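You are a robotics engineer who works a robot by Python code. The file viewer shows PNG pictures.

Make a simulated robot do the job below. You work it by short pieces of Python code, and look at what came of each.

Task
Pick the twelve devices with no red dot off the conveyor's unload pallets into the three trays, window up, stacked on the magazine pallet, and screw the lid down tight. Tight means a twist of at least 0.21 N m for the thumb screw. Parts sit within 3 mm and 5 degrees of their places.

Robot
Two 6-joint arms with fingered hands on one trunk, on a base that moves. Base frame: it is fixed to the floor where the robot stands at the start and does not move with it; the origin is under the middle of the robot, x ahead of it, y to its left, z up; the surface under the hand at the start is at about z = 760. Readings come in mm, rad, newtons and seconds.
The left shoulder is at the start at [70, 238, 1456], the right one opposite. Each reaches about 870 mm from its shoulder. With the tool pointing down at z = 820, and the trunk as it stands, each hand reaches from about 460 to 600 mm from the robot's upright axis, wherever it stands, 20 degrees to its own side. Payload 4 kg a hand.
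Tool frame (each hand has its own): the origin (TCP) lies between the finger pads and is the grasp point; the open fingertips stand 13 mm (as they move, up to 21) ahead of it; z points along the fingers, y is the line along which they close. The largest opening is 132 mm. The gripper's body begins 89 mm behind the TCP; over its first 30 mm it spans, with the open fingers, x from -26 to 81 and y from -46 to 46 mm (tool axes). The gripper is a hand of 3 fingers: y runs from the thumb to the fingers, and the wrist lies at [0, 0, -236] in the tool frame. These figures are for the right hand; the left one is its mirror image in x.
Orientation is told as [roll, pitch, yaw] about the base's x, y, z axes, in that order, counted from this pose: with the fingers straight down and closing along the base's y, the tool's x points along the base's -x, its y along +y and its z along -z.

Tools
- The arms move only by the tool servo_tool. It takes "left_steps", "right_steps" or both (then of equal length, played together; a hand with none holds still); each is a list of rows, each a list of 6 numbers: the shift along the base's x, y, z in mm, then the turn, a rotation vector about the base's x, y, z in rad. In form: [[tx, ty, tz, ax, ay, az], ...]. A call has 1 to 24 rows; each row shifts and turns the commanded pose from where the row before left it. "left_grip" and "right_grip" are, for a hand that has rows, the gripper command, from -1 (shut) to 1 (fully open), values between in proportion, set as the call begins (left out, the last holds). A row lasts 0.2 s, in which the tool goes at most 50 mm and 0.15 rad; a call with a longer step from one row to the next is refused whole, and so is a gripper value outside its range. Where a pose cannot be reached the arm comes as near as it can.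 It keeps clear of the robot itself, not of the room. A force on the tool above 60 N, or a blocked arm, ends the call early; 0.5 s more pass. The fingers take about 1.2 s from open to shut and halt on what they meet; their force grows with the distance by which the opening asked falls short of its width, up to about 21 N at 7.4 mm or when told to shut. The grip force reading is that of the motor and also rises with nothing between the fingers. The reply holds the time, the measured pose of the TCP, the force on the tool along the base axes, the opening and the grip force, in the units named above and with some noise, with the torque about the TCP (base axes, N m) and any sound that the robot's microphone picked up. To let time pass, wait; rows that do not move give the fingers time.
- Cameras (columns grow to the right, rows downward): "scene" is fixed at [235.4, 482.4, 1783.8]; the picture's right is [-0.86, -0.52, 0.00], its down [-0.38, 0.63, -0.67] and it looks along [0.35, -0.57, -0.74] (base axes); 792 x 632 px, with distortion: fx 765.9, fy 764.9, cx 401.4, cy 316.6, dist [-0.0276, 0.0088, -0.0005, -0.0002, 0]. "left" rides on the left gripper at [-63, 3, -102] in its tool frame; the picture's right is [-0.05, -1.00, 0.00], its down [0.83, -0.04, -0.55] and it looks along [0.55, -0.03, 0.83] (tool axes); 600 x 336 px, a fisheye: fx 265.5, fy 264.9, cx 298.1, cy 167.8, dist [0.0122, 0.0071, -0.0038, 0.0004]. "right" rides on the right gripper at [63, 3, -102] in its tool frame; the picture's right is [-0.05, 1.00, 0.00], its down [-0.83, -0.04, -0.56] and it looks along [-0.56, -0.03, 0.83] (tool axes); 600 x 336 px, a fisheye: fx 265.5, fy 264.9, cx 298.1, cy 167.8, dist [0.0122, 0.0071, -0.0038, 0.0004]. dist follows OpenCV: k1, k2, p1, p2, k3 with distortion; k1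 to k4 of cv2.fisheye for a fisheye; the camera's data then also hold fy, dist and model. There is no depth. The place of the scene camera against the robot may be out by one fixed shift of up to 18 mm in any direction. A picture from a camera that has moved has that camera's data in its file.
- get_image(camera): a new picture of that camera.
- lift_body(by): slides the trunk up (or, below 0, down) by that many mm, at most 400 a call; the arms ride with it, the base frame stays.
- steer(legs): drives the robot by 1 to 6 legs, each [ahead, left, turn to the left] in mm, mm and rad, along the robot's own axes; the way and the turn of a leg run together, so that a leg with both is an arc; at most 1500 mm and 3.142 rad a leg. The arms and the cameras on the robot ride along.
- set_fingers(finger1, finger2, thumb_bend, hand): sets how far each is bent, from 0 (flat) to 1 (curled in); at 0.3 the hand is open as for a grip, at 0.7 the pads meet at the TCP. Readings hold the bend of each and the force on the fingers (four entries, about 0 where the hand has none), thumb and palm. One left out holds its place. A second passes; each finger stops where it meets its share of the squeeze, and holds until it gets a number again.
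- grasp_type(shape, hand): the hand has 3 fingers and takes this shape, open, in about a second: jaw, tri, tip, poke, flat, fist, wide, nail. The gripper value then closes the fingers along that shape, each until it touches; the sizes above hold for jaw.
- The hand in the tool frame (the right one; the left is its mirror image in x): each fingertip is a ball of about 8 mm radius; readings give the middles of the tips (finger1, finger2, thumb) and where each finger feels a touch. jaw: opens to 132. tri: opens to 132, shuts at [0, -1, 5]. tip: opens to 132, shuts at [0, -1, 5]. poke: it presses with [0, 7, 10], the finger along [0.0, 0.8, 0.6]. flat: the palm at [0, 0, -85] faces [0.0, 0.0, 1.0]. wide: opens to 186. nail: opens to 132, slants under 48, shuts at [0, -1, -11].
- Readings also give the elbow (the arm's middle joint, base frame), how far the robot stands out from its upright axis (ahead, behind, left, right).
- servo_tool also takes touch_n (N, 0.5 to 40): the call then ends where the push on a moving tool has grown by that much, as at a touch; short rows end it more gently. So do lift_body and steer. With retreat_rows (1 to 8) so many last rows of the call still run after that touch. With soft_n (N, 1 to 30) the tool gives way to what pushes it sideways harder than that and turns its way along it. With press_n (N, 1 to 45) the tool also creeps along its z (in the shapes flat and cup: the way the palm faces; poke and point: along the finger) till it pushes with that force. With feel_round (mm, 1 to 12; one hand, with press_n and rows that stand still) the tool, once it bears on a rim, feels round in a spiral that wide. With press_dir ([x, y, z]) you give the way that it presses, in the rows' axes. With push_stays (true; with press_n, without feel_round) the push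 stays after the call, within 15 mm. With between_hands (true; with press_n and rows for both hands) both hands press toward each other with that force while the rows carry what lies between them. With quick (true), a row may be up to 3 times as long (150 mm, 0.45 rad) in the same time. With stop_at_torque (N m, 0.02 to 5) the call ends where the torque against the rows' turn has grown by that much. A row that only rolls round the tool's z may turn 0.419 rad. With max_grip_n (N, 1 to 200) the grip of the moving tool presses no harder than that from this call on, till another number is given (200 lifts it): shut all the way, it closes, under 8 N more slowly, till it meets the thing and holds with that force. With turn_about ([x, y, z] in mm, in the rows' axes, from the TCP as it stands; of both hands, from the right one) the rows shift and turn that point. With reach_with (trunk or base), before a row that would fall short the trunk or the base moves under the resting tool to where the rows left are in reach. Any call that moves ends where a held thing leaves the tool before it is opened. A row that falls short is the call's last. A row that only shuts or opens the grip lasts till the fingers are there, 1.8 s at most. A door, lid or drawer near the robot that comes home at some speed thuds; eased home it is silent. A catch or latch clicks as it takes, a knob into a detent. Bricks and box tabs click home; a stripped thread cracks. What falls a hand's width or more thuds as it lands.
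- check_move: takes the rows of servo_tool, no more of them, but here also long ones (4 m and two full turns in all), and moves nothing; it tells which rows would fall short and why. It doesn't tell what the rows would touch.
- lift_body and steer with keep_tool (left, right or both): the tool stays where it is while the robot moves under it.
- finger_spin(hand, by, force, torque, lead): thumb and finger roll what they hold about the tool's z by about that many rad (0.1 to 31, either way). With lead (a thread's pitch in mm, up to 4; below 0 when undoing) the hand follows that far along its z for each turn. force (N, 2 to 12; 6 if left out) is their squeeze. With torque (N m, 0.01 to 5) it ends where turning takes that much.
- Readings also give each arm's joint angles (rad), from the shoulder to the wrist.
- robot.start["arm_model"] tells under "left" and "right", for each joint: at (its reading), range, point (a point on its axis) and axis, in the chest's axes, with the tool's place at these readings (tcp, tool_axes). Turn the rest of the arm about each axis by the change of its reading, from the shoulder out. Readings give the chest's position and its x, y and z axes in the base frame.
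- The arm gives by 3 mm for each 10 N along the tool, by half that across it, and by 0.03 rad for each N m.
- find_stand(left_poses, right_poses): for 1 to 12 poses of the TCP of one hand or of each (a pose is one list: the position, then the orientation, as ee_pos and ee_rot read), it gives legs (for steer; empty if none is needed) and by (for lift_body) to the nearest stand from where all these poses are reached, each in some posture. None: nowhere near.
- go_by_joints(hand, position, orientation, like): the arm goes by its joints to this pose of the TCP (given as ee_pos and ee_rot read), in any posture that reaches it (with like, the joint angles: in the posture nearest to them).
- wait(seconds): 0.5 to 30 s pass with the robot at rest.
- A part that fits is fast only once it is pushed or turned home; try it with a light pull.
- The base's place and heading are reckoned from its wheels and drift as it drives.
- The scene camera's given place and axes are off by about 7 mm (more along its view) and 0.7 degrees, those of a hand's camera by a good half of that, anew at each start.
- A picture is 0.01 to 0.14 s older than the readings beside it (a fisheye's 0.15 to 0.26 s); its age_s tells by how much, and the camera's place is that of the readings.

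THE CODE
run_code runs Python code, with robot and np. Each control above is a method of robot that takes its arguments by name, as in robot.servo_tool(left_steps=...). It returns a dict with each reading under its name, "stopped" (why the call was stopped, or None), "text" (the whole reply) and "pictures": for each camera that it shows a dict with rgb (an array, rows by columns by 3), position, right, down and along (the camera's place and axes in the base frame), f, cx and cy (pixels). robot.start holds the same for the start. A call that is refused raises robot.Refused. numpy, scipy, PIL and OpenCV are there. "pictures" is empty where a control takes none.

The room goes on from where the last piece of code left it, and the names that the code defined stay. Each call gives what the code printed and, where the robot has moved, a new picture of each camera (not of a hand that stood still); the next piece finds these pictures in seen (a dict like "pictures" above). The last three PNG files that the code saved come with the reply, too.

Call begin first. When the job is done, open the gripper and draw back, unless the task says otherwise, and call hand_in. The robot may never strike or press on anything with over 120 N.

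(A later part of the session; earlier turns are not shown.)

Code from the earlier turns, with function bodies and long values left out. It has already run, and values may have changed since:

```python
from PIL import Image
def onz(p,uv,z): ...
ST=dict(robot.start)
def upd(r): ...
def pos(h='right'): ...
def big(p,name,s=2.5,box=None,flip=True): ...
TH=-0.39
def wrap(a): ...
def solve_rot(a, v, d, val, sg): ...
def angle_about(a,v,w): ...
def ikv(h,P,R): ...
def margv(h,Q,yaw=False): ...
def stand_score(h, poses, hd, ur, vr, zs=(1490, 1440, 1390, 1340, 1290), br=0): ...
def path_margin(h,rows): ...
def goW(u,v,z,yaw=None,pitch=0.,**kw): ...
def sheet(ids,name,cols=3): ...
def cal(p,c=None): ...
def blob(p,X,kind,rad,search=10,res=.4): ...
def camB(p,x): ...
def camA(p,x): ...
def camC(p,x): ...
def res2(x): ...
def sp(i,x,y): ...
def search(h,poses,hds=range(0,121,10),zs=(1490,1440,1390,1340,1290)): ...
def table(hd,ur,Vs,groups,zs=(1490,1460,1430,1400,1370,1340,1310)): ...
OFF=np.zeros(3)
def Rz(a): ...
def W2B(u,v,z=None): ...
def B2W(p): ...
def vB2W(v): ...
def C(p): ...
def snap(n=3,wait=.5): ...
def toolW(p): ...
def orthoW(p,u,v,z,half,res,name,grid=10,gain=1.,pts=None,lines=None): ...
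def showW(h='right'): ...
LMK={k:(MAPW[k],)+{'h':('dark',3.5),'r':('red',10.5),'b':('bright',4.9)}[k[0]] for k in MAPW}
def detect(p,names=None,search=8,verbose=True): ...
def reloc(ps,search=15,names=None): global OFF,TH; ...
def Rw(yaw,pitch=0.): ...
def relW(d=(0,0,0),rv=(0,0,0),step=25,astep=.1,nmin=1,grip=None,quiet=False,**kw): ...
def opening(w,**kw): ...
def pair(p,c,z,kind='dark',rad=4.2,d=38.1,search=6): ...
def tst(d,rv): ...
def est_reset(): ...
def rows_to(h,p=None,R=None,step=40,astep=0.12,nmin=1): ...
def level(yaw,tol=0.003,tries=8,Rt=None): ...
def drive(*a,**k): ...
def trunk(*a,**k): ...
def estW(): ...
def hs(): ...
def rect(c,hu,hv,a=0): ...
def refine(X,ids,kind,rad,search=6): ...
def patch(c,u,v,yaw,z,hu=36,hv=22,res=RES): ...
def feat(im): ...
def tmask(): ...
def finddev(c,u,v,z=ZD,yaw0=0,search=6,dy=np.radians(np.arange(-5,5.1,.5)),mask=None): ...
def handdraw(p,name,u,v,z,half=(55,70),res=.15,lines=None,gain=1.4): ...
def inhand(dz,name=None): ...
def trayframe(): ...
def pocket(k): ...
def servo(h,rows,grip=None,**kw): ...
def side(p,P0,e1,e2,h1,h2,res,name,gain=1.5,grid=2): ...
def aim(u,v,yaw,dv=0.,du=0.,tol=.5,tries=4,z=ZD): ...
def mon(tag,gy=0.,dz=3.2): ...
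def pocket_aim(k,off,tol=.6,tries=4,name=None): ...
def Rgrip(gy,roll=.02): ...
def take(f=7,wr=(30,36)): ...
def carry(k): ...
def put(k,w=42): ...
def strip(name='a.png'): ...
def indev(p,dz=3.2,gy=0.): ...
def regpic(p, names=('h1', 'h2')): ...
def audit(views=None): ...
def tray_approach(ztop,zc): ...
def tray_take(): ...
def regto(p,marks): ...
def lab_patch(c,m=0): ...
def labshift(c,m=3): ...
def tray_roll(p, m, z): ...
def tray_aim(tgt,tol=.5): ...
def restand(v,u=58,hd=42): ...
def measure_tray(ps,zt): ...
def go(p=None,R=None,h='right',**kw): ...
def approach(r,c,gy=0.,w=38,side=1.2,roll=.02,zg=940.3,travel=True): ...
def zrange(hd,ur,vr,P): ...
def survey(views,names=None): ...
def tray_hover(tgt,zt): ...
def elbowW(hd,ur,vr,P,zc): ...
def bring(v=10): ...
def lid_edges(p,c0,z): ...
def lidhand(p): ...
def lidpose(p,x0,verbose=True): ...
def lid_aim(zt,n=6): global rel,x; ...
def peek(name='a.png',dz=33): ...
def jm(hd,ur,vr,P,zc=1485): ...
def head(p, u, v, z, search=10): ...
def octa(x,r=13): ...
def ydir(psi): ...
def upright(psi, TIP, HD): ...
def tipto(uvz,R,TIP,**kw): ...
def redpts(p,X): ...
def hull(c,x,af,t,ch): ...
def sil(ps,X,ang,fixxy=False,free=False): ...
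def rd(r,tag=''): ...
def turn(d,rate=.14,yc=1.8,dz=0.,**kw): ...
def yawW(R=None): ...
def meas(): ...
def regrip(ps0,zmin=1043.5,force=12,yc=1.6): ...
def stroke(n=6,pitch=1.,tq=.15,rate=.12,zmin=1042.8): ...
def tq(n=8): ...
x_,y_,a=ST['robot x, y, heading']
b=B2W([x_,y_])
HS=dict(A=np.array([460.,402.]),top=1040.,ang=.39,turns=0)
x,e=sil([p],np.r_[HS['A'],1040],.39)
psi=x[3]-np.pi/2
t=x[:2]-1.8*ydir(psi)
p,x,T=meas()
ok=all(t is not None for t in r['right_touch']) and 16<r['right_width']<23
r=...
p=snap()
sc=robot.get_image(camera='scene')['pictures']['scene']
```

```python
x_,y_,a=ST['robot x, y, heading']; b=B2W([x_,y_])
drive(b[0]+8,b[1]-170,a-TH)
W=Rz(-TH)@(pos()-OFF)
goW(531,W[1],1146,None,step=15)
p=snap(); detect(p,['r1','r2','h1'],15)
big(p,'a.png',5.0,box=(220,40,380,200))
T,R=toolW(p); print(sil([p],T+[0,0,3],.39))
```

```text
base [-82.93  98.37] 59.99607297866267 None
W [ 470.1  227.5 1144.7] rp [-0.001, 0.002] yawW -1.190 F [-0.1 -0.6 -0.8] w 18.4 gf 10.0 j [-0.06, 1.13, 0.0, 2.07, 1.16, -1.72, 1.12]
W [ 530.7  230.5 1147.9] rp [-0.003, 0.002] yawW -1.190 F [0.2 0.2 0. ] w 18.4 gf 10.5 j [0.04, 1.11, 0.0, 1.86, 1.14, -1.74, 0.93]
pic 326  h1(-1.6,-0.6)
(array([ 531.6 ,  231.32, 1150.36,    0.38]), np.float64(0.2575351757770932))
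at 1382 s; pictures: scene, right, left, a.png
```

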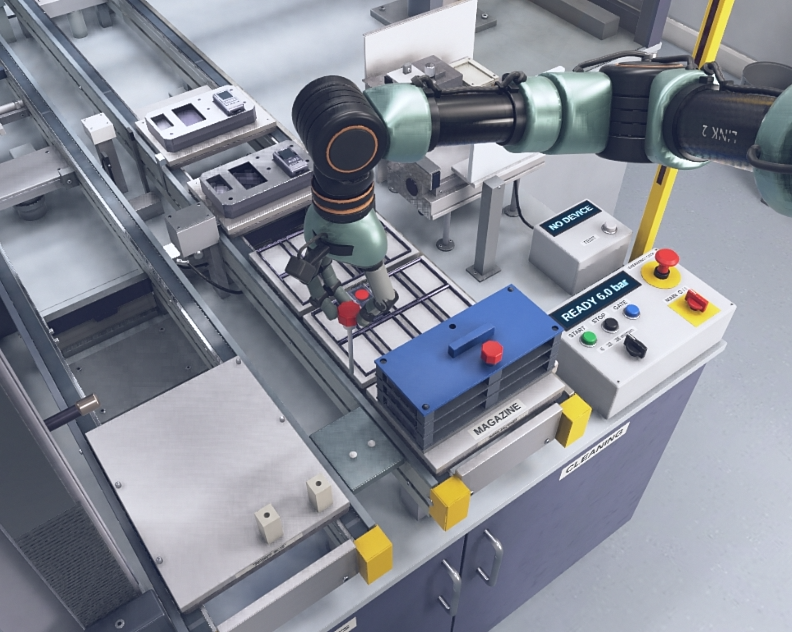

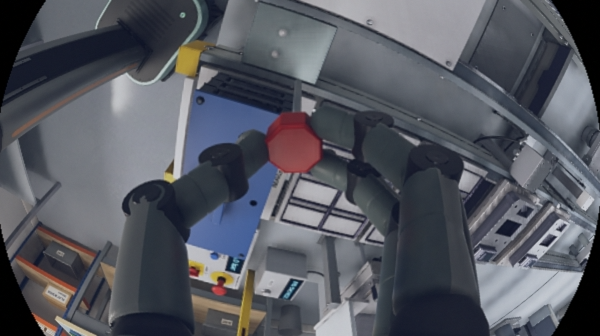

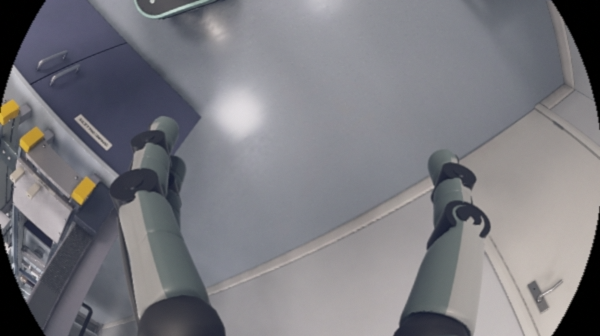

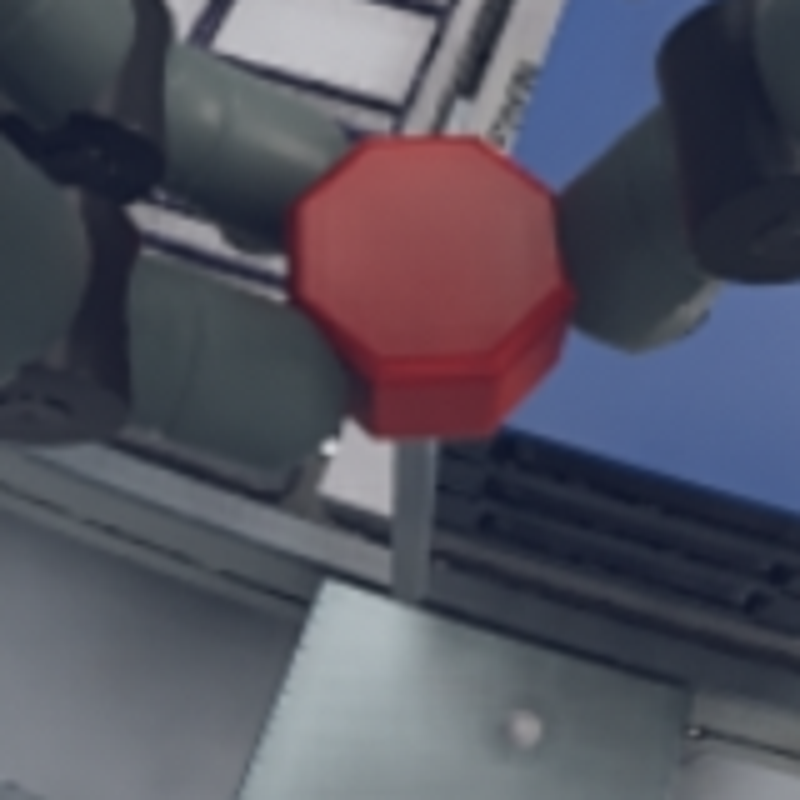

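```python
x_,y_,a=ST['robot x, y, heading']; b=B2W([x_,y_])
drive(b[0],b[1]-143,a-TH)
p=snap(); detect(p,['r1','r2','h1'],15)
big(p,'a.png',10.0,box=(260,50,340,130))
T,R=toolW(p); x,e=sil([p],T+[0,0,3],.39); print(x,e,R.T@(x[:3]-T))
sc=robot.get_image(camera='scene')['pictures']['scene']
Image.fromarray(sc['rgb']).crop((410,240,490,340)).resize((800,1000),Image.BICUBIC).save('c.png')
```

```text
base [-79.58 -42.54] 59.8814814196365 None
W [ 531.6   84.7 1146.7] rp [-0.002, 0.001] yawW -1.187 F [ 0.3 -0.1 -0.7] w 18.4 gf 10.4 j [0.04, 1.11, 0.0, 1.86, 1.14, -1.74, 0.93]
pic 327  r1(-1.0,-2.1) h1(-0.9,-2.2)
[ 532.17   87.82 1149.79    0.39] 0.18434687183943765 [ 0.59  1.47 -2.42]
at 1385 s; pictures: scene, right, left, a.png, c.png
```

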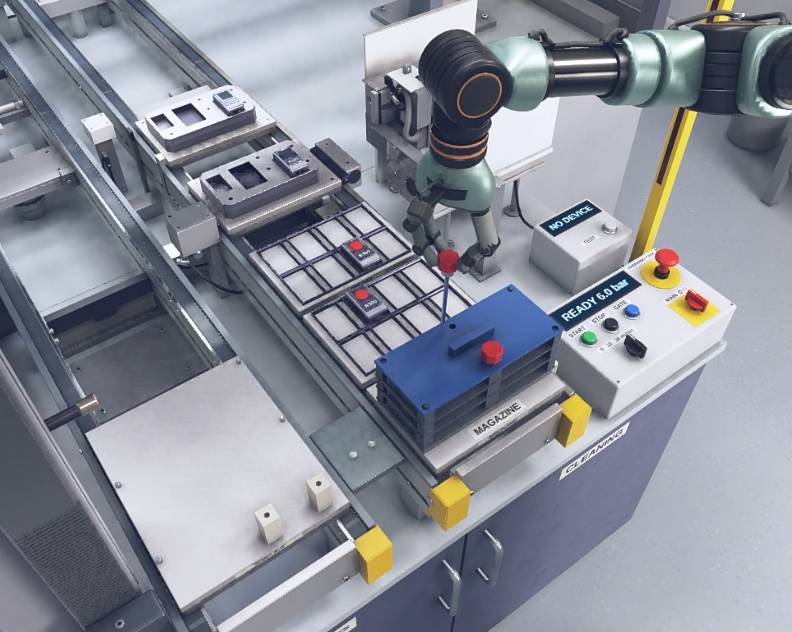

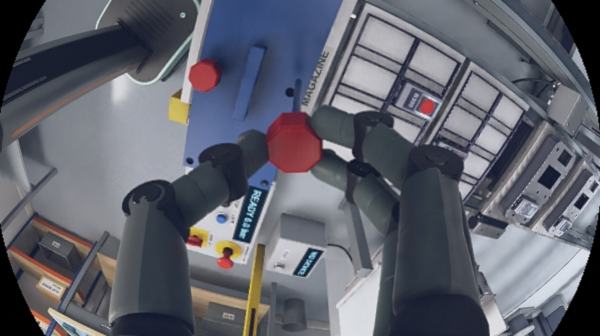

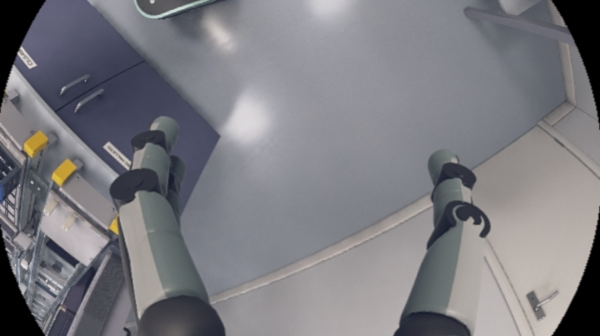

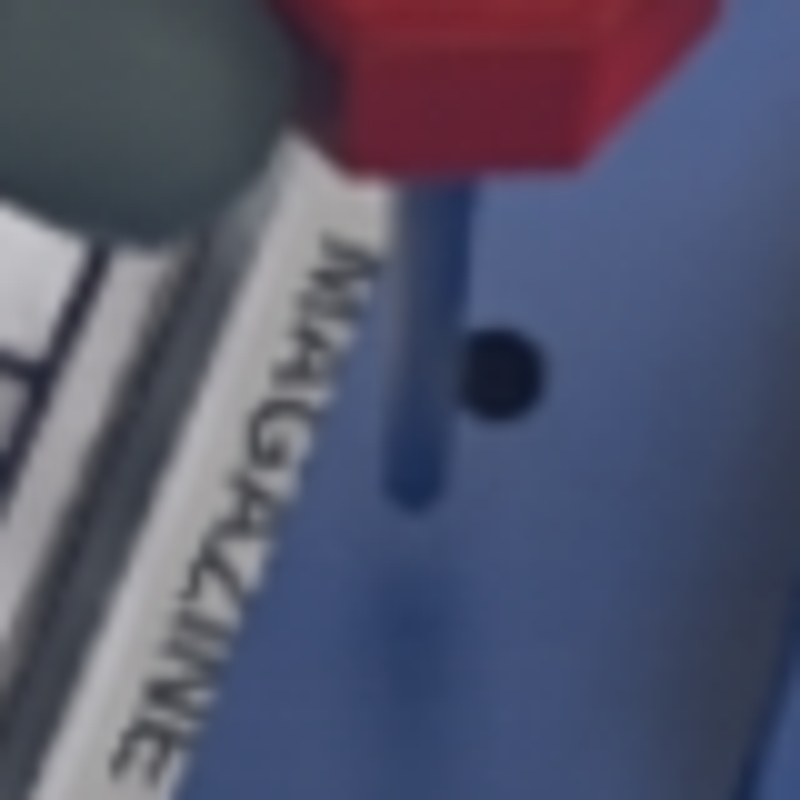

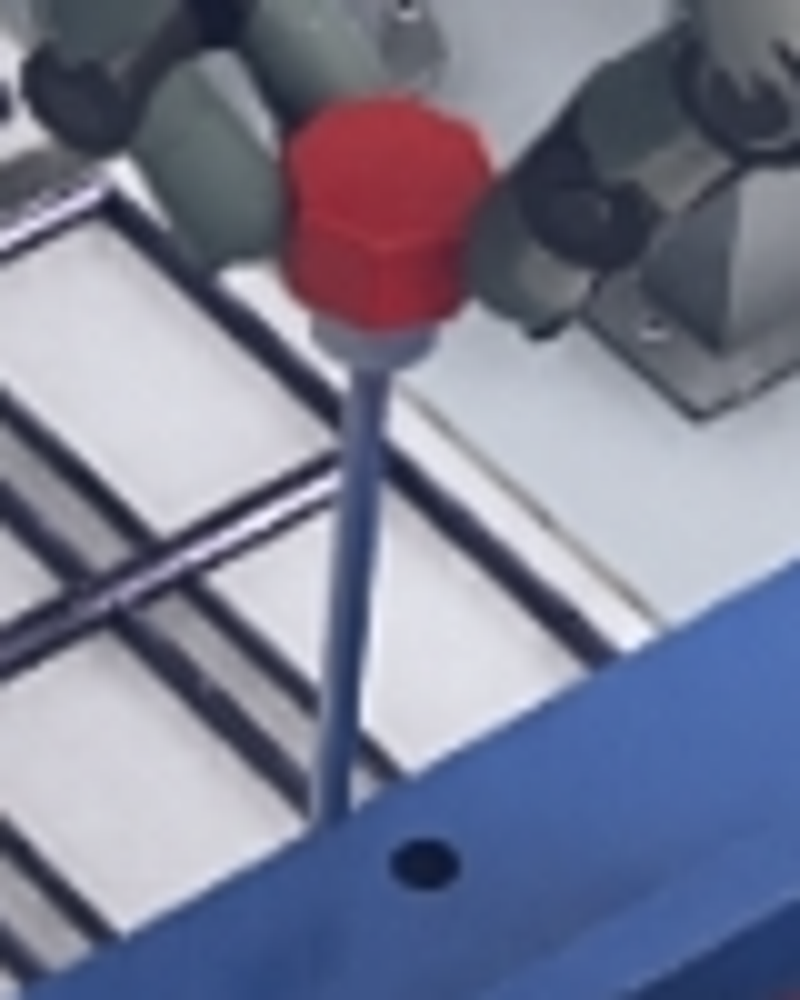

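```python
OFF=OFF+Rz(TH)@np.array([-0.9,-2.2,0]); p['WT']=(TH,OFF.copy())
T,R=toolW(p); c=C(p)
TIP=R.T@(onz(c,(298.1,81.0),T[2]-113)[0]-T); HD=np.array([0.4,1.5,-2.4]); print(TIP)
H1=LMK['h1'][0].copy(); print(H1)
Rs=upright(-1.187,TIP,HD)
tipto([H1[0],H1[1],1029],Rs,TIP,step=6)
level(0,Rt=Rs)
tipto([H1[0],H1[1],1022],Rs,TIP,step=4)
p=snap(); T,R=toolW(p); print('tip',T+R@TIP,'head',T+R@HD)
orthoW(C(p),532,70,1017.7,20,.05,'b.png',grid=5,gain=2,pts=[H1[:2]])
sc=robot.get_image(camera='scene')['pictures']['scene']
Image.fromarray(sc['rgb']).crop((410,240,490,340)).resize((800,1000),Image.BICUBIC).save('c.png')
```

```text
[  1.67   3.05 113.  ]
[ 532.01   74.96 1017.7 ]
W [ 529.1   73.9 1141.9] rp [-0.02, -0.011] yawW -1.186 F [ 1.3 -0.  -0.5] w 18.4 gf 10.6 j [-0.04, 1.2, 0.0, 1.87, 1.21, -1.66, 0.96]
level 3 [-0.0004, -0.0017, -0.0009]
W [ 531.5   75.5 1134.2] rp [-0.016, -0.011] yawW -1.190 F [-1.  -0.5 -0.8] w 18.4 gf 10.2 j [-0.04, 1.17, 0.0, 1.87, 1.18, -1.67, 0.95]
tip [ 532.52   76.32 1021.24] head [ 532.49   76.56 1136.66]
at 1390 s; pictures: scene, right, b.png, c.png
```

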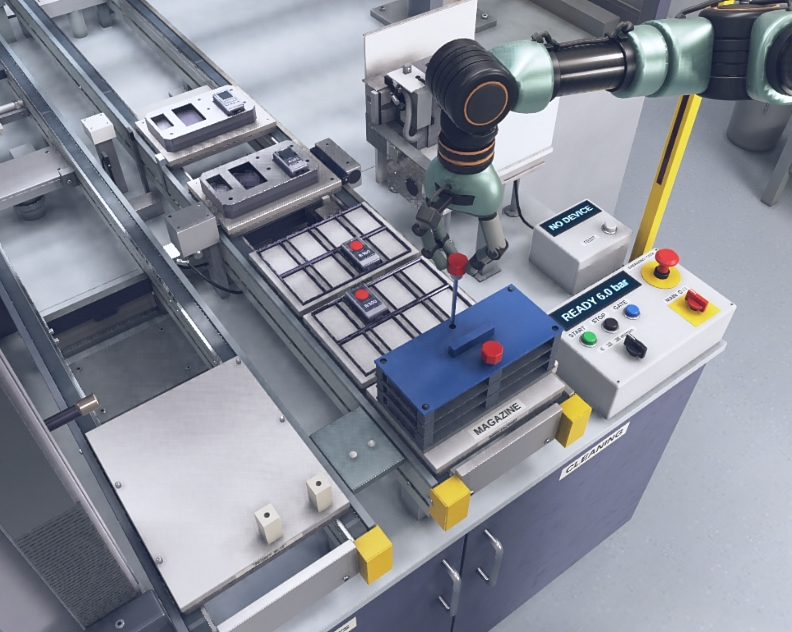

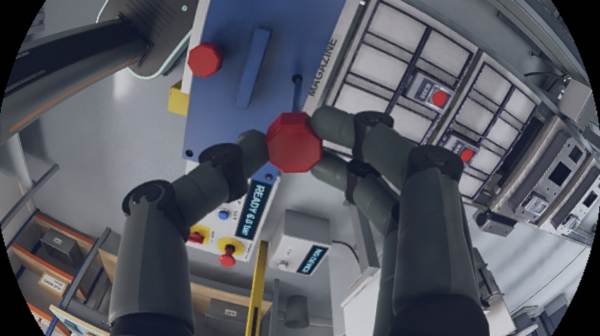

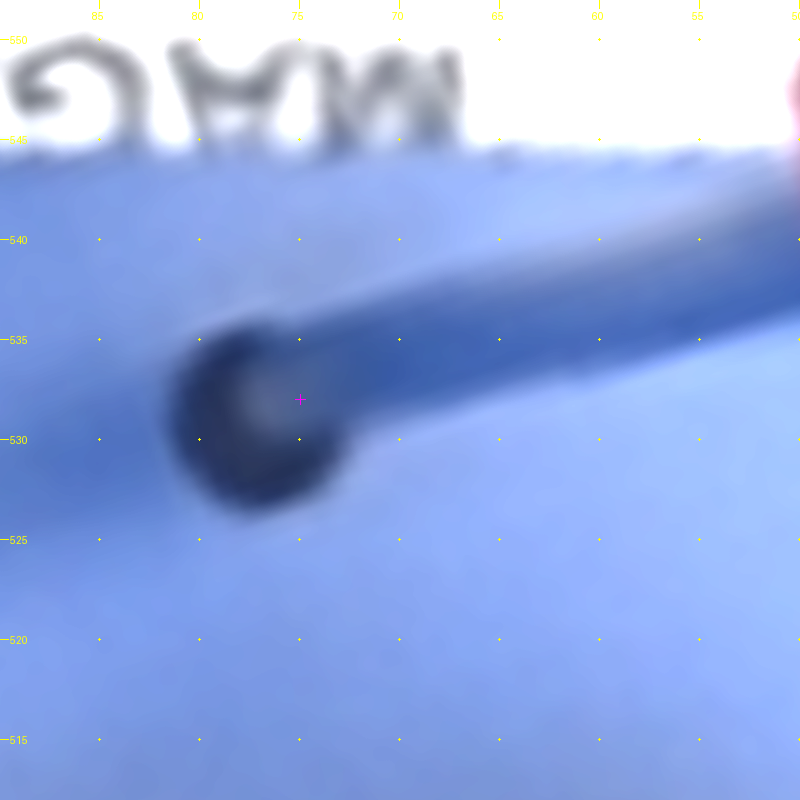

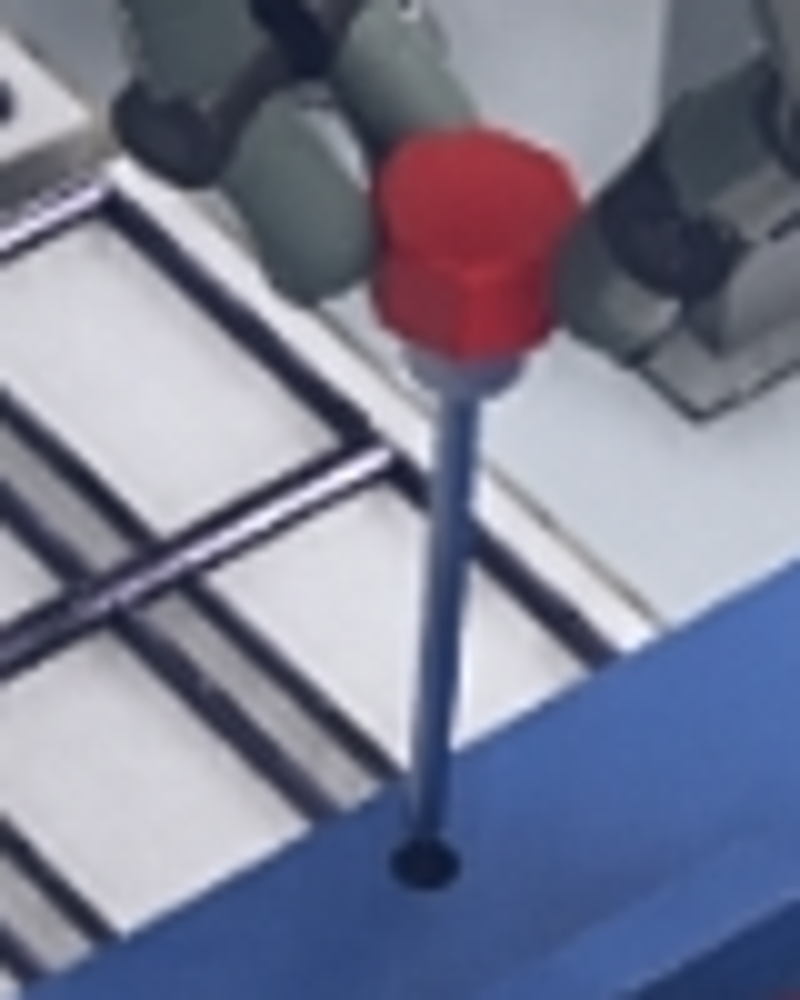

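```python
relW((-1.2,0.6,-1))
r=relW((0,0,-9),step=1.5,touch_n=2); print(r['stopped'])
p=snap(); T,R=toolW(p); print('tip',T+R@TIP,'head',T+R@HD)
orthoW(C(p),532,70,1017.7,20,.08,'a.png',grid=5,gain=2,pts=[H1[:2]])
if not r['stopped']:
    for k in range(3):
        r=relW((0,0,-23),step=2,touch_n=2); print(r['stopped'])
        if r['stopped']: break
p=snap(); T,R=toolW(p); print('tip',T+R@TIP,'head',T+R@HD)
sc=robot.get_image(camera='scene')['pictures']['scene']
Image.fromarray(sc['rgb']).crop((410,270,510,370)).resize((800,800),Image.BICUBIC).save('c.png')
```

```text
W [ 529.5   75.7 1134.9] rp [-0.014, -0.014] yawW -1.190 F [-0.3  0.2 -0.9] w 18.4 gf 10.9 j [-0.04, 1.17, 0.0, 1.87, 1.18, -1.67, 0.95]
W [ 529.4   76.  1125.6] rp [-0.014, -0.014] yawW -1.190 F [ 0.1 -0.3  0. ] w 18.4 gf 10.8 j [-0.04, 1.13, 0.0, 1.86, 1.14, -1.67, 0.94]
None
tip [ 530.67   77.34 1013.01] head [ 530.55   77.46 1128.43]
W [ 530.7   76.2 1102.6] rp [-0.015, -0.014] yawW -1.192 F [-0.4  0.5 -1. ] w 18.4 gf 10.4 j [-0.04, 1.06, 0.0, 1.83, 1.07, -1.67, 0.9]
None
W [ 530.4   77.  1080.9] rp [-0.015, -0.014] yawW -1.192 F [-0.4 -0.4 -0.5] w 17.3 gf 10.9 j [-0.05, 1.0, 0.0, 1.79, 1.0, -1.66, 0.86]
None
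W [ 529.1   75.4 1057.3] rp [-0.013, -0.014] yawW -1.189 F [ 0.4 -0.2 -0.6] w 17.3 gf 10.6 j [-0.05, 0.93, 0.0, 1.76, 0.93, -1.65, 0.82]
None
tip [530.06  76.07 944.56] head [ 530.08   76.45 1059.97]
at 1402 s; pictures: scene, right, a.png, c.png
```

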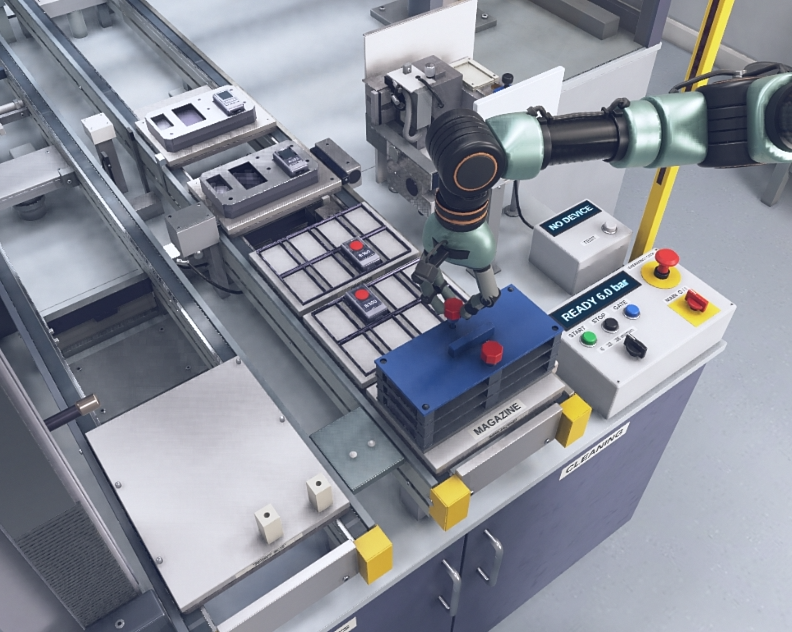

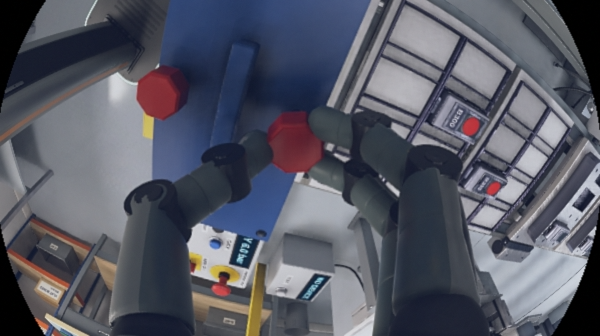

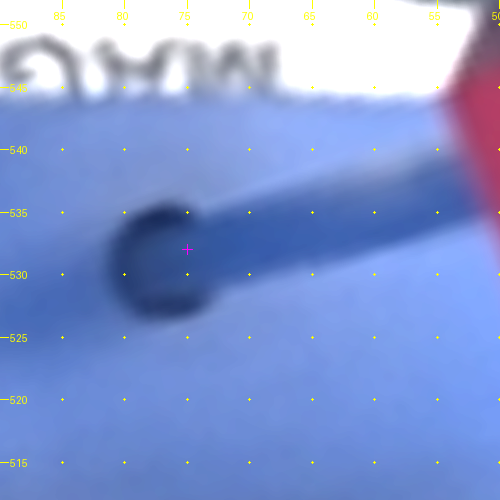

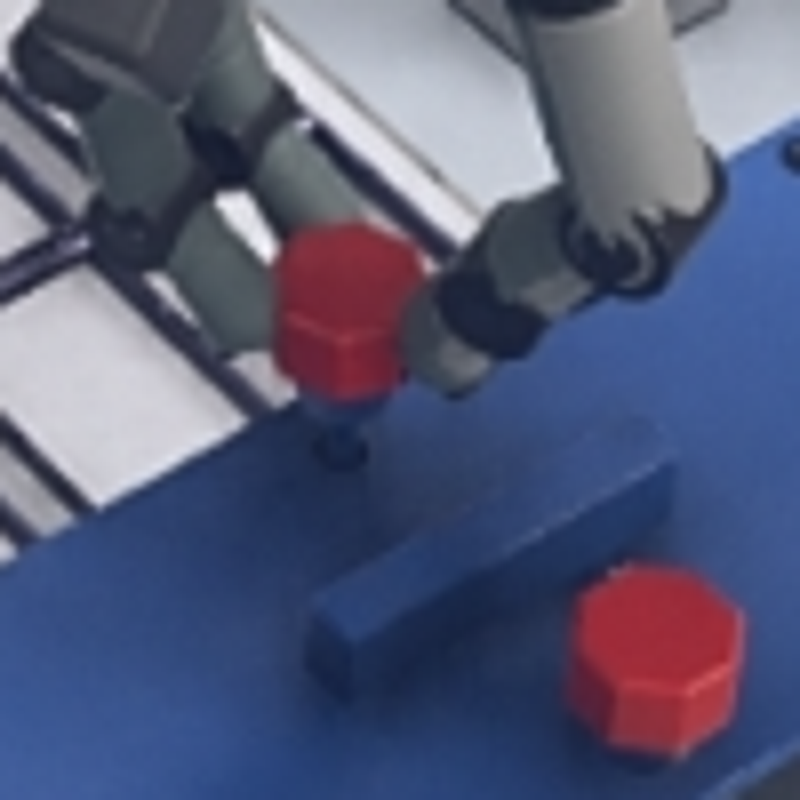

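```python
relW((0.6,0,0),quiet=True)
r=relW((0,0,-14.5),step=.7,touch_n=2); print(r['stopped'])
r=servo('right',[[0]*6]*4); rd(r); print(r['right_touch'])
p=snap(); T,R=toolW(p); print('tip',T+R@TIP,'head',T+R@HD)
print(sil([p],T+[0,0,3],.39))
big(p,'a.png',4.0,box=(100,40,400,220))
sc=robot.get_image(camera='scene')['pictures']['scene']
Image.fromarray(sc['rgb']).crop((410,270,510,370)).resize((800,800),Image.BICUBIC).save('c.png')
```

```text
STOPPED: stopped in row 18 (right hand): the force on the tool changed by as much as was asked; the commanded pose now 
W [ 530.9   77.5 1047.2] rp [-0.012, -0.015] yawW -1.190 F [0.1 0.  1.1] w 17.3 gf 10.0 j [-0.04, 0.9, 0.0, 1.73, 0.9, -1.64, 0.8]
stopped in row 18 (right hand): the force on the tool changed by as much as was asked; the commanded pose now lies on the row's line, as far along as the tool got
 t1407.0 P [ 531.4   75.  1046.6] yaw -1.190 F [ 0.2 -0.5  0. ] T [-0.01 -0.03  0.01] w 17.4 ff [5.1, 7.6, 8.7] y [16.3, 14.9, -15.9]  []
[[8.6, 13.6, 4.2], [-8.9, 12.1, 4.7], [0.3, -11.9, 2.6]]
tip [532.24  76.56 933.75] head [ 532.11   76.71 1049.17]
(array([ 532.39,   76.39, 1049.23,    0.46]), np.float64(0.33712685111274254))
at 1408 s; pictures: scene, right, a.png, c.png
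```

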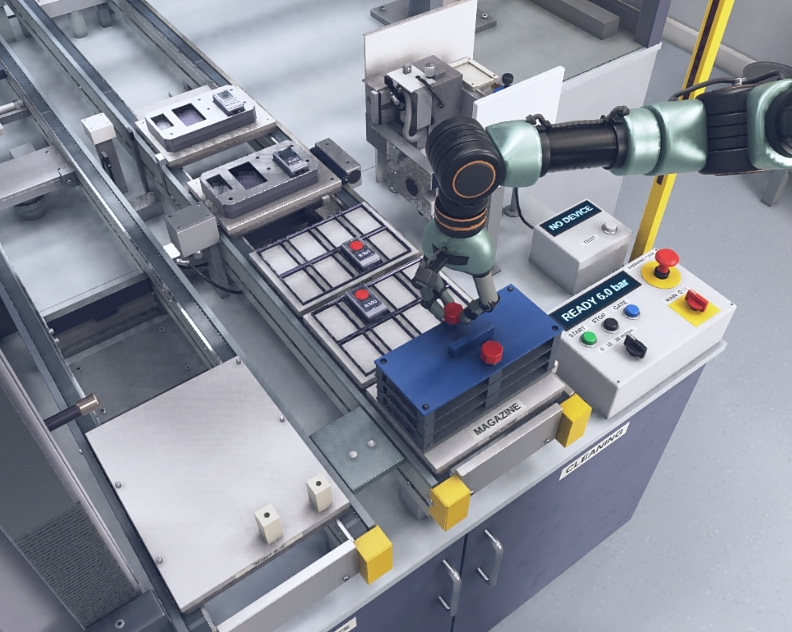

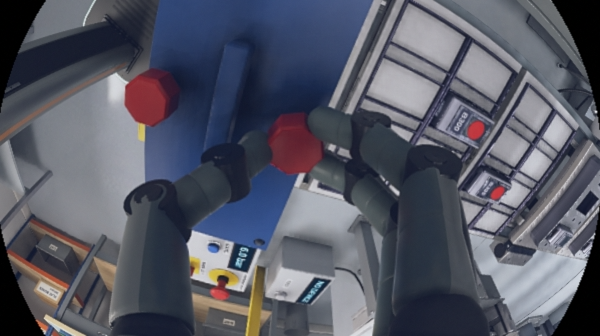

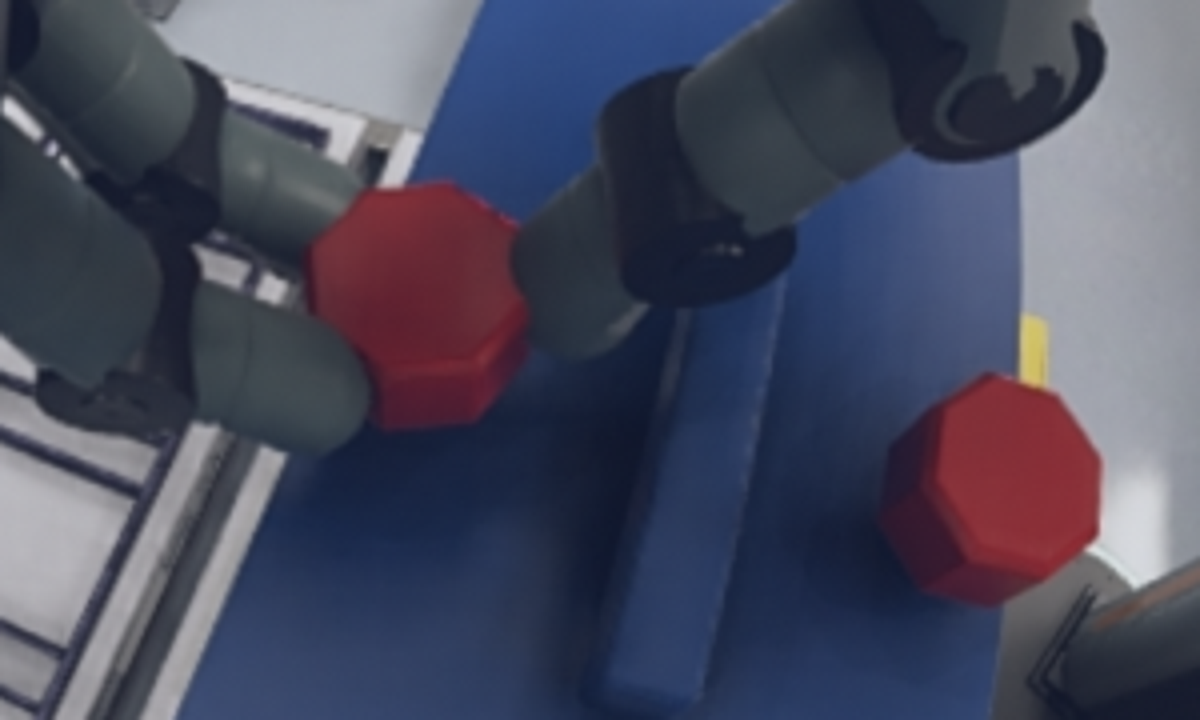

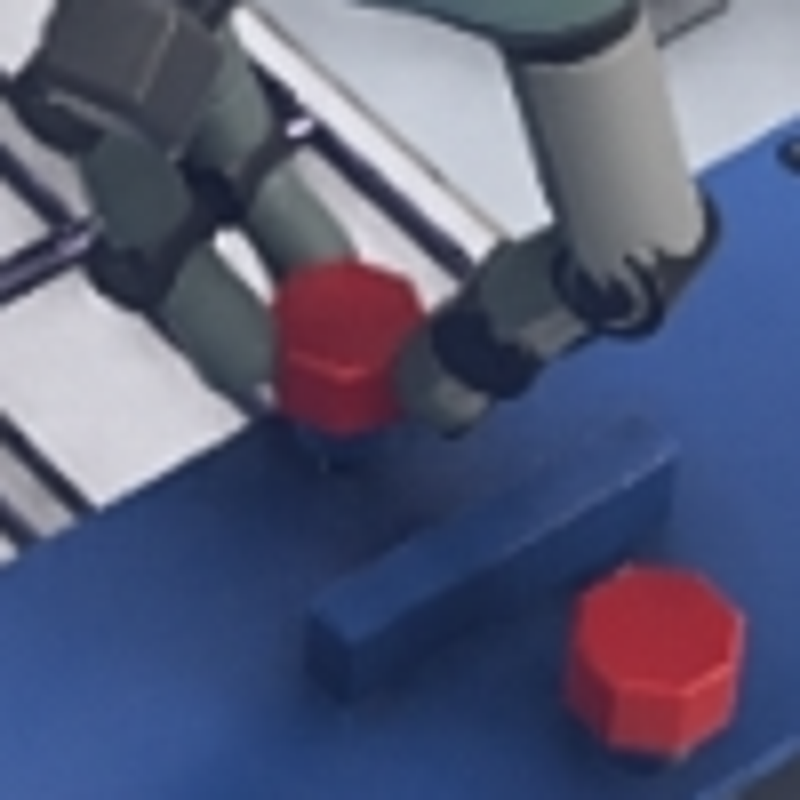

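```python
HS=dict(A=np.array([532.0,76.3]),top=1049.,ang=.46,turns=0.)
y0=yawW()
for k in range(2):
    r=turn(-np.pi/4,.1,yc=1.6,stop_at_torque=.15,press_n=2); rd(r,k)
    if r['stopped']: break
est_reset(); d=yawW()-y0; HS['turns']-=d/2/np.pi; HS['ang']=(HS['ang']+d)%(np.pi/4)
opening(31); p,x,T=meas(); HS['ang']=x[3]
for i in range(2):
    regrip(1.96); r=stroke(rate=.1)
    if r['stopped']: break
```

```text
0 t1409.5 P [ 530.5   76.6 1045.6] yaw -1.973 F [-0.5 -1.9  0.7] T [-0.08 -0.07  0.03] w 16.3 ff [7.6, 10.5, 13.0] y [16.3, 14.9, -16.8]  []
1 t1411.6 P [ 531.    77.4 1045.5] yaw -2.759 F [ 0.4 -1.7  0.2] T [-0.04 -0.05  0.02] w 16.4 ff [8.7, 9.0, 11.6] y [16.3, 14.9, -16.8]  []
  head [ 532.35   75.76 1048.45    0.44] res 0.19 tool [ 0.19  2.46 -3.83]
  head [ 531.75   76.05 1048.01    0.44] res 0.17 tool [2.43 2.48 3.77]
 grip t1427.4 P [ 531.4   77.2 1043.9] yaw 2.013 F [1.1 0.5 0.1] T [-0.02  0.    0.  ] w 16.4 ff [5.9, 4.4, 11.8] y [17.8, 15.6, -17.3]  []
 turn t1431.0 P [ 534.4   74.9 1043.9] yaw 0.440 F [4.7 0.1 1.7] T [-0.04  0.02  0.01] w 16.0 ff [6.3, 6.3, 13.2] y [17.8, 13.7, -17.3]  []
 turn t1434.6 P [ 530.8   73.6 1043.5] yaw -1.131 F [ 2.3 -3.5  0. ] T [ 0.03 -0.01  0.05] w 16.1 ff [7.3, 7.9, 12.0] y [17.8, 14.9, -17.4]  []
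 turn t1438.1 P [ 530.3   78.  1043. ] yaw -2.699 F [-0.6 -2.2 -0.7] T [ 0.01 -0.02  0.  ] w 16.1 ff [8.7, 8.2, 11.3] y [17.8, 14.9, -17.4]  []
 turns 1.00
  head [ 532.07   76.15 1048.25    0.46] res 0.14 tool [0.88 2.07 5.81]
 grip t1452.7 P [ 533.9   77.4 1046.4] yaw 2.040 F [ 1.2  1.1 -0.1] T [ 0.   -0.03  0.02] w 18.7 ff [4.0, 3.1, 9.0] y [17.4, 17.1, -16.9]  []
 turn t1456.3 P [ 533.5   74.8 1046.2] yaw 0.470 F [ 1.5 -2.   0.5] T [-0.03  0.04  0.03] w 17.4 ff [6.4, 5.2, 12.5] y [17.4, 15.6, -16.9]  []
 turn t1459.8 P [ 530.3   73.8 1046.6] yaw -1.101 F [ 1.4 -3.4  0.7] T [ 0.01 -0.06  0.  ] w 16.9 ff [6.7, 6.8, 11.6] y [17.4, 15.6, -16.9]  []
 turn t1463.3 P [ 530.8   79.2 1045.5] yaw -2.670 F [-3.1 -1.7  0.1] T [-0.01 -0.01 -0.01] w 16.7 ff [7.6, 7.3, 11.0] y [17.4, 17.3, -16.5]  []
 turns 1.75
at 1463 s; pictures: scene, right
```

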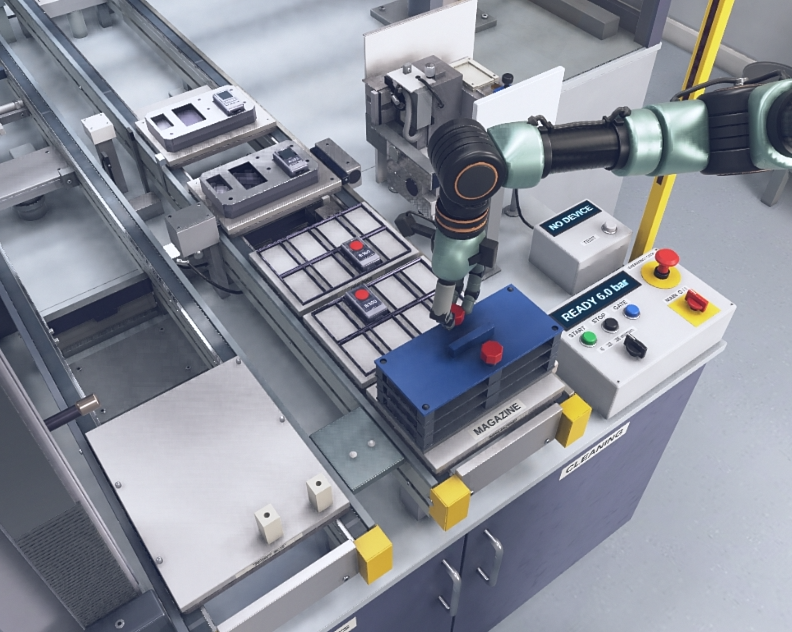

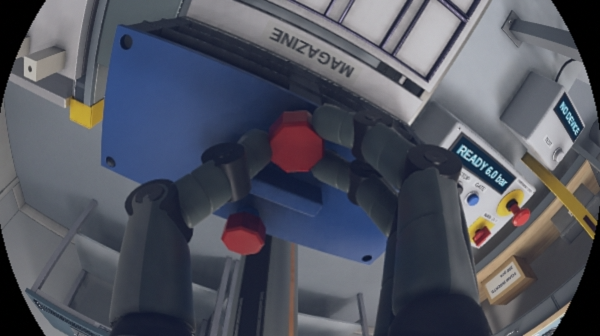

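```python
def stroke(n=6,pitch=1.,lim=.12,rate=.1,zmin=1042.8):
    y0=yawW(); hit=False
    for k in range(n):
        dz=-pitch/8 if pos()[2]-OFF[2]>zmin else 0
        r=turn(-np.pi/4,rate,yc=1.6,dz=dz,stop_at_torque=.14)
        hit=bool(r['stopped']) or r['right_torque'][2]>lim
        if k%2 or hit: rd(r,' turn')
        if hit: break
    d=yawW()-y0; HS['turns']-=d/2/np.pi; HS['ang']=(HS['ang']+d)%(np.pi/4); print(' turns %.2f'%HS['turns'])
    return hit
for i in range(2):
    regrip(1.96); hit=stroke()
    if hit: break
```

```text
head [ 532.24   76.7  1046.35    0.49] res 0.16 tool [0.14 1.7  6.24]
 grip t1477.9 P [ 533.1   76.5 1044.1] yaw 2.054 F [ 0.8 -0.1  0. ] T [-0.02  0.   -0.02] w 18.9 ff [5.1, 5.3, 10.9] y [18.0, 15.5, -16.9]  []
 turn t1481.8 P [ 534.    74.1 1043.5] yaw 0.489 F [ 2.  -1.3 -0.8] T [ 0.01 -0.05 -0.01] w 18.1 ff [6.1, 5.5, 12.1] y [18.0, 15.5, -16.9]  []
 turn t1485.6 P [ 529.7   74.9 1043.7] yaw -1.080 F [-0.7 -2.1 -0.5] T [ 0.03 -0.02  0.  ] w 18.2 ff [6.0, 6.6, 12.1] y [17.8, 15.5, -16.9]  []
 turn t1489.4 P [ 531.1   77.5 1043.9] yaw -2.650 F [-2.1 -1.7 -0.5] T [-0.01  0.02  0.05] w 18.3 ff [6.6, 7.7, 10.7] y [17.8, 15.5, -16.9]  []
 turns 2.50
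  head [ 531.9    76.17 1046.01    0.52] res 0.19 tool [-0.73  1.96  5.65]
 grip t1503.8 P [ 534.5   76.9 1044.4] yaw 2.090 F [1.  0.  0.6] T [-0.    0.01  0.  ] w 19.8 ff [3.3, 3.6, 7.8] y [18.4, 18.0, -17.2]  []
 turn t1507.8 P [ 532.2   74.5 1044.1] yaw 0.520 F [ 0.1 -1.1  0. ] T [-0.01 -0.    0.01] w 19.2 ff [4.6, 3.8, 7.8] y [16.5, 16.6, -17.2]  []
 turn t1511.7 P [ 531.2   74.1 1042.9] yaw -1.051 F [-2.4 -1.4  0. ] T [-0.02 -0.03  0.03] w 18.8 ff [5.0, 4.6, 9.5] y [16.5, 16.6, -17.2]  []
 turn t1515.8 P [ 530.8   77.2 1043.5] yaw -2.617 F [-0.4 -0.3 -0.5] T [0.   0.   0.02] w 18.8 ff [5.3, 4.5, 7.8] y [16.5, 16.6, -17.2]  []
 turns 3.25
at 1516 s; pictures: scene, right
```

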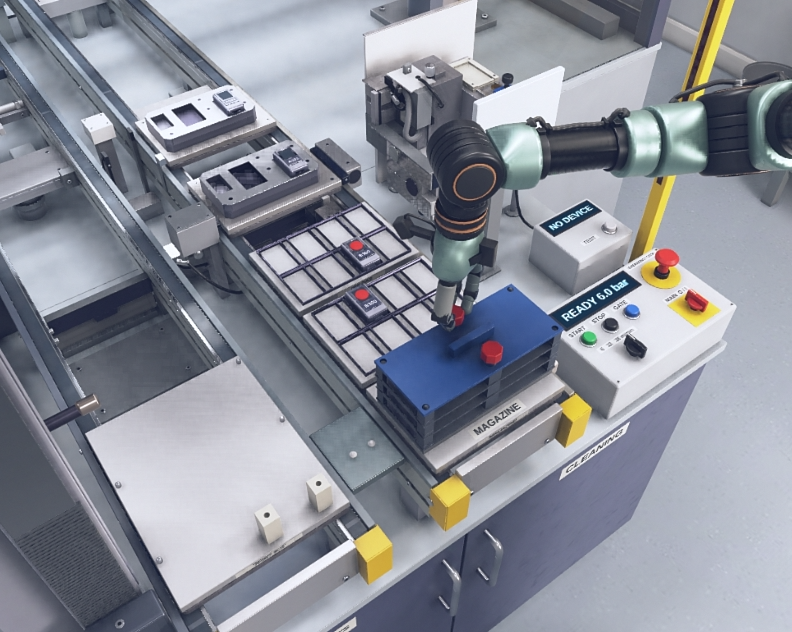

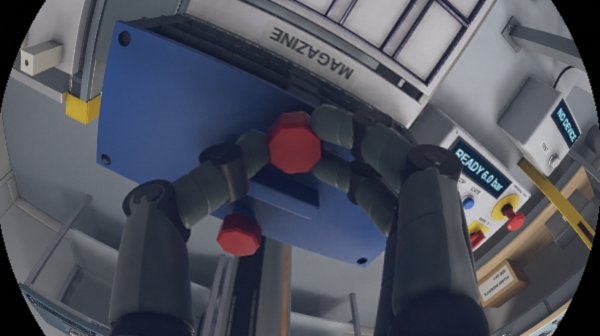

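```python
for i in range(3):
    regrip(1.96); hit=stroke()
    if hit: break
m=tq(6)
```

```text
head [ 532.31   76.64 1045.07    0.56] res 0.16 tool [1.28 1.63 5.94]
 grip t1531.0 P [ 533.4   78.8 1043.1] yaw 2.132 F [0.6 0.6 0.1] T [-0.01 -0.02  0.02] w 18.2 ff [4.7, 4.1, 9.6] y [19.0, 15.8, -16.3]  []
 turn t1535.0 P [ 534.7   75.7 1042.5] yaw 0.563 F [ 2.9  0.4 -1. ] T [ 0.02 -0.03  0.05] w 17.9 ff [5.4, 6.1, 11.7] y [19.0, 15.3, -16.3]  []
 turn t1538.9 P [ 530.6   73.1 1042.5] yaw -1.008 F [ 0.9 -2.1  0.8] T [-0.05  0.01  0.03] w 17.9 ff [6.4, 6.7, 11.2] y [18.5, 15.8, -16.3]  []
 turn t1542.7 P [ 529.8   76.9 1043.2] yaw -2.575 F [-3.  -1.1 -0.5] T [-0.01  0.02  0.03] w 17.8 ff [6.3, 7.2, 10.8] y [18.5, 15.8, -16.3]  []
 turns 4.00
  head [ 532.1    76.69 1044.81    0.59] res 0.16 tool [2.33 2.25 6.83]
 grip t1556.8 P [ 532.9   78.8 1043.5] yaw 2.158 F [ 0.5  0.5 -0.1] T [ 0.   -0.01  0.01] w 20.7 ff [3.1, 3.0, 6.8] y [19.6, 15.8, -17.1]  []
 turn t1561.0 P [ 534.9   74.  1043.5] yaw 0.596 F [ 4.9 -1.7 -0.3] T [-0.02 -0.03  0.16] w 19.6 ff [6.0, 4.0, 11.8] y [17.6, 14.7, -17.2]  []
 turns 4.24
Tz [0.16, 0.14, 0.13, 0.16, 0.12, 0.12] mean T [-0.014, -0.042, 0.138] F [4.5, -0.9, 0.1]
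at 1564 s; pictures: scene, right
```

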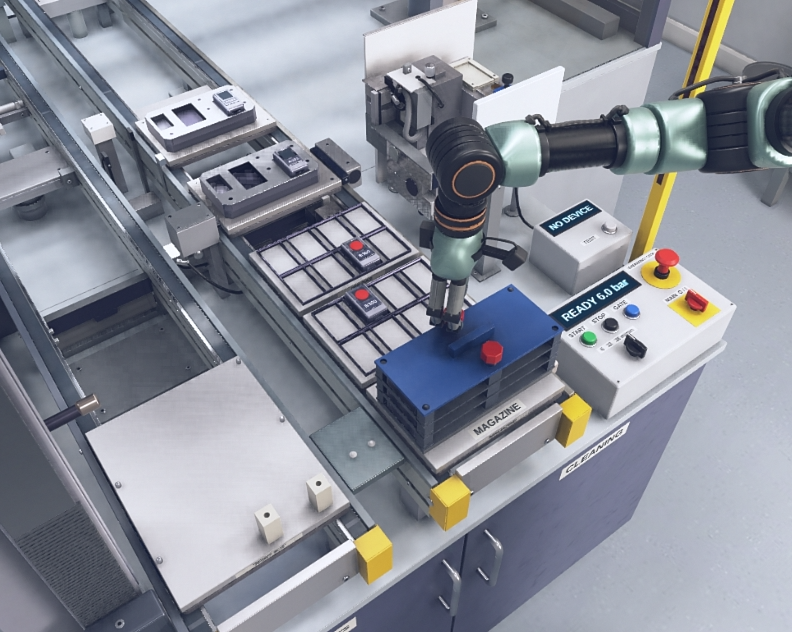

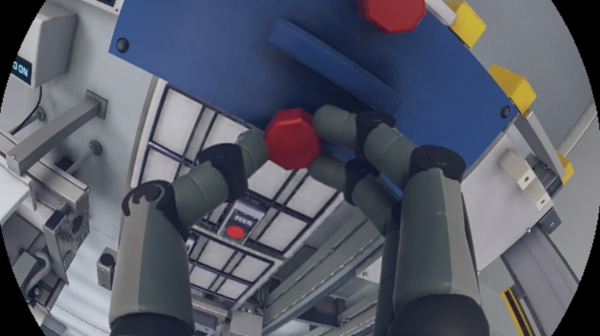

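```python
def tighten(goal=.28,step=.1,nmax=14):
    for k in range(nmax):
        r=turn(-step,.05,yc=1.6)
        o=[r['right_torque'][2]]+[upd(robot.wait(seconds=.5))['right_torque'][2] for i in range(4)]
        p=snap(n=2); x,e=sil([p],np.r_[HS['A'],HS['top']],HS['ang']); HS['ang']=x[3]
        print('yaw %.3f head %.3f Tz %.3f'%(yawW(),x[3],np.mean(o)),ST['right_finger forces'],ST['right_width'],[l for l in r['text'].split('\n') if l.split(':')[0] not in KNOWN])
        if np.mean(o)>=goal: break
    return np.mean(o)
KNOWN={l.split(':')[0] for l in robot.wait(seconds=.5)['text'].split('\n')}
opening(32); p,x,T=meas(); HS['ang']=x[3]; HS['top']=x[2]
regrip(0.5,zmin=1041.5,force=18)
tighten()
m=tq(8)
```

```text
head [ 531.71   76.43 1043.46    0.7 ] res 0.08 tool [ 1.07  0.31 -0.42]
  head [ 532.59   76.56 1043.55    0.69] res 0.13 tool [ 0.67 -0.05  4.4 ]
 grip t1572.6 P [ 533.4   76.3 1041.7] yaw 0.690 F [-0.3  0.1  0.1] T [ 0.02 -0.    0.  ] w 18.3 ff [7.0, 5.6, 12.4] y [15.6, 13.8, -20.1]  []
yaw 0.594 head 0.624 Tz 0.162 [10.3, 7.6, 0.1, 0.0, 16.1, 0.0] 17.9 ["right joints allow a turn about the tool's z of: [3.84, -1.92]"]
yaw 0.496 head 0.553 Tz 0.176 [11.3, 8.2, 0.0, 0.0, 16.8, 0.1] 18.0 ["right joints allow a turn about the tool's z of: [3.84, -2.094]"]
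yaw 0.399 head 0.465 Tz 0.188 [11.5, 8.3, 0.1, 0.0, 16.6, 0.0] 18.0 ["right joints allow a turn about the tool's z of: [3.665, -2.094]"]
yaw 0.297 head 0.371 Tz 0.186 [11.8, 8.3, 0.0, 0.1, 16.6, 0.0] 18.0 ["right joints allow a turn about the tool's z of: [3.665, -2.269]"]
yaw 0.197 head 0.273 Tz 0.200 [11.9, 8.2, 0.0, 0.0, 16.7, 0.1] 18.0 ["right joints allow a turn about the tool's z of: [3.491, -2.269]"]
yaw 0.100 head 0.178 Tz 0.220 [12.2, 8.4, 0.0, 0.0, 16.6, 0.0] 18.0 ["right joints allow a turn about the tool's z of: [3.491, -2.443]"]
yaw -0.001 head 0.093 Tz 0.236 [12.5, 8.7, 0.0, 0.0, 17.1, 0.1] 18.0 ["right joints allow a turn about the tool's z of: [3.316, -2.618]"]
yaw -0.100 head -0.005 Tz 0.228 [12.9, 8.7, 0.1, 0.0, 17.1, 0.1] 18.0 ["right joints allow a turn about the tool's z of: [3.142, -2.618]"]
yaw -0.197 head -0.094 Tz 0.248 [13.2, 8.9, 0.0, 0.1, 17.0, 0.1] 18.0 ["right joints allow a turn about the tool's z of: [3.142, -2.793]"]
yaw -0.297 head -0.192 Tz 0.262 [13.3, 9.2, 0.0, 0.0, 17.0, 0.0] 18.5 ["right joints allow a turn about the tool's z of: [2.967, -2.793]"]
yaw -0.404 head -1.054 Tz 0.276 [13.5, 9.4, 0.0, 0.0, 16.8, 0.0] 18.6 ["right joints allow a turn about the tool's z of: [2.967, -2.967]"]
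yaw -0.495 head -1.140 Tz 0.290 [14.2, 9.6, 0.1, 0.0, 17.0, 0.0] 18.6 ["right joints allow a turn about the tool's z of: [2.793, -2.967]"]
Tz [0.29, 0.25, 0.28, 0.3, 0.28, 0.31, 0.3, 0.24] mean T [0.065, 0.0, 0.281] F [3.4, 0.8, 0.4]
at 1616 s; pictures: scene, right
```

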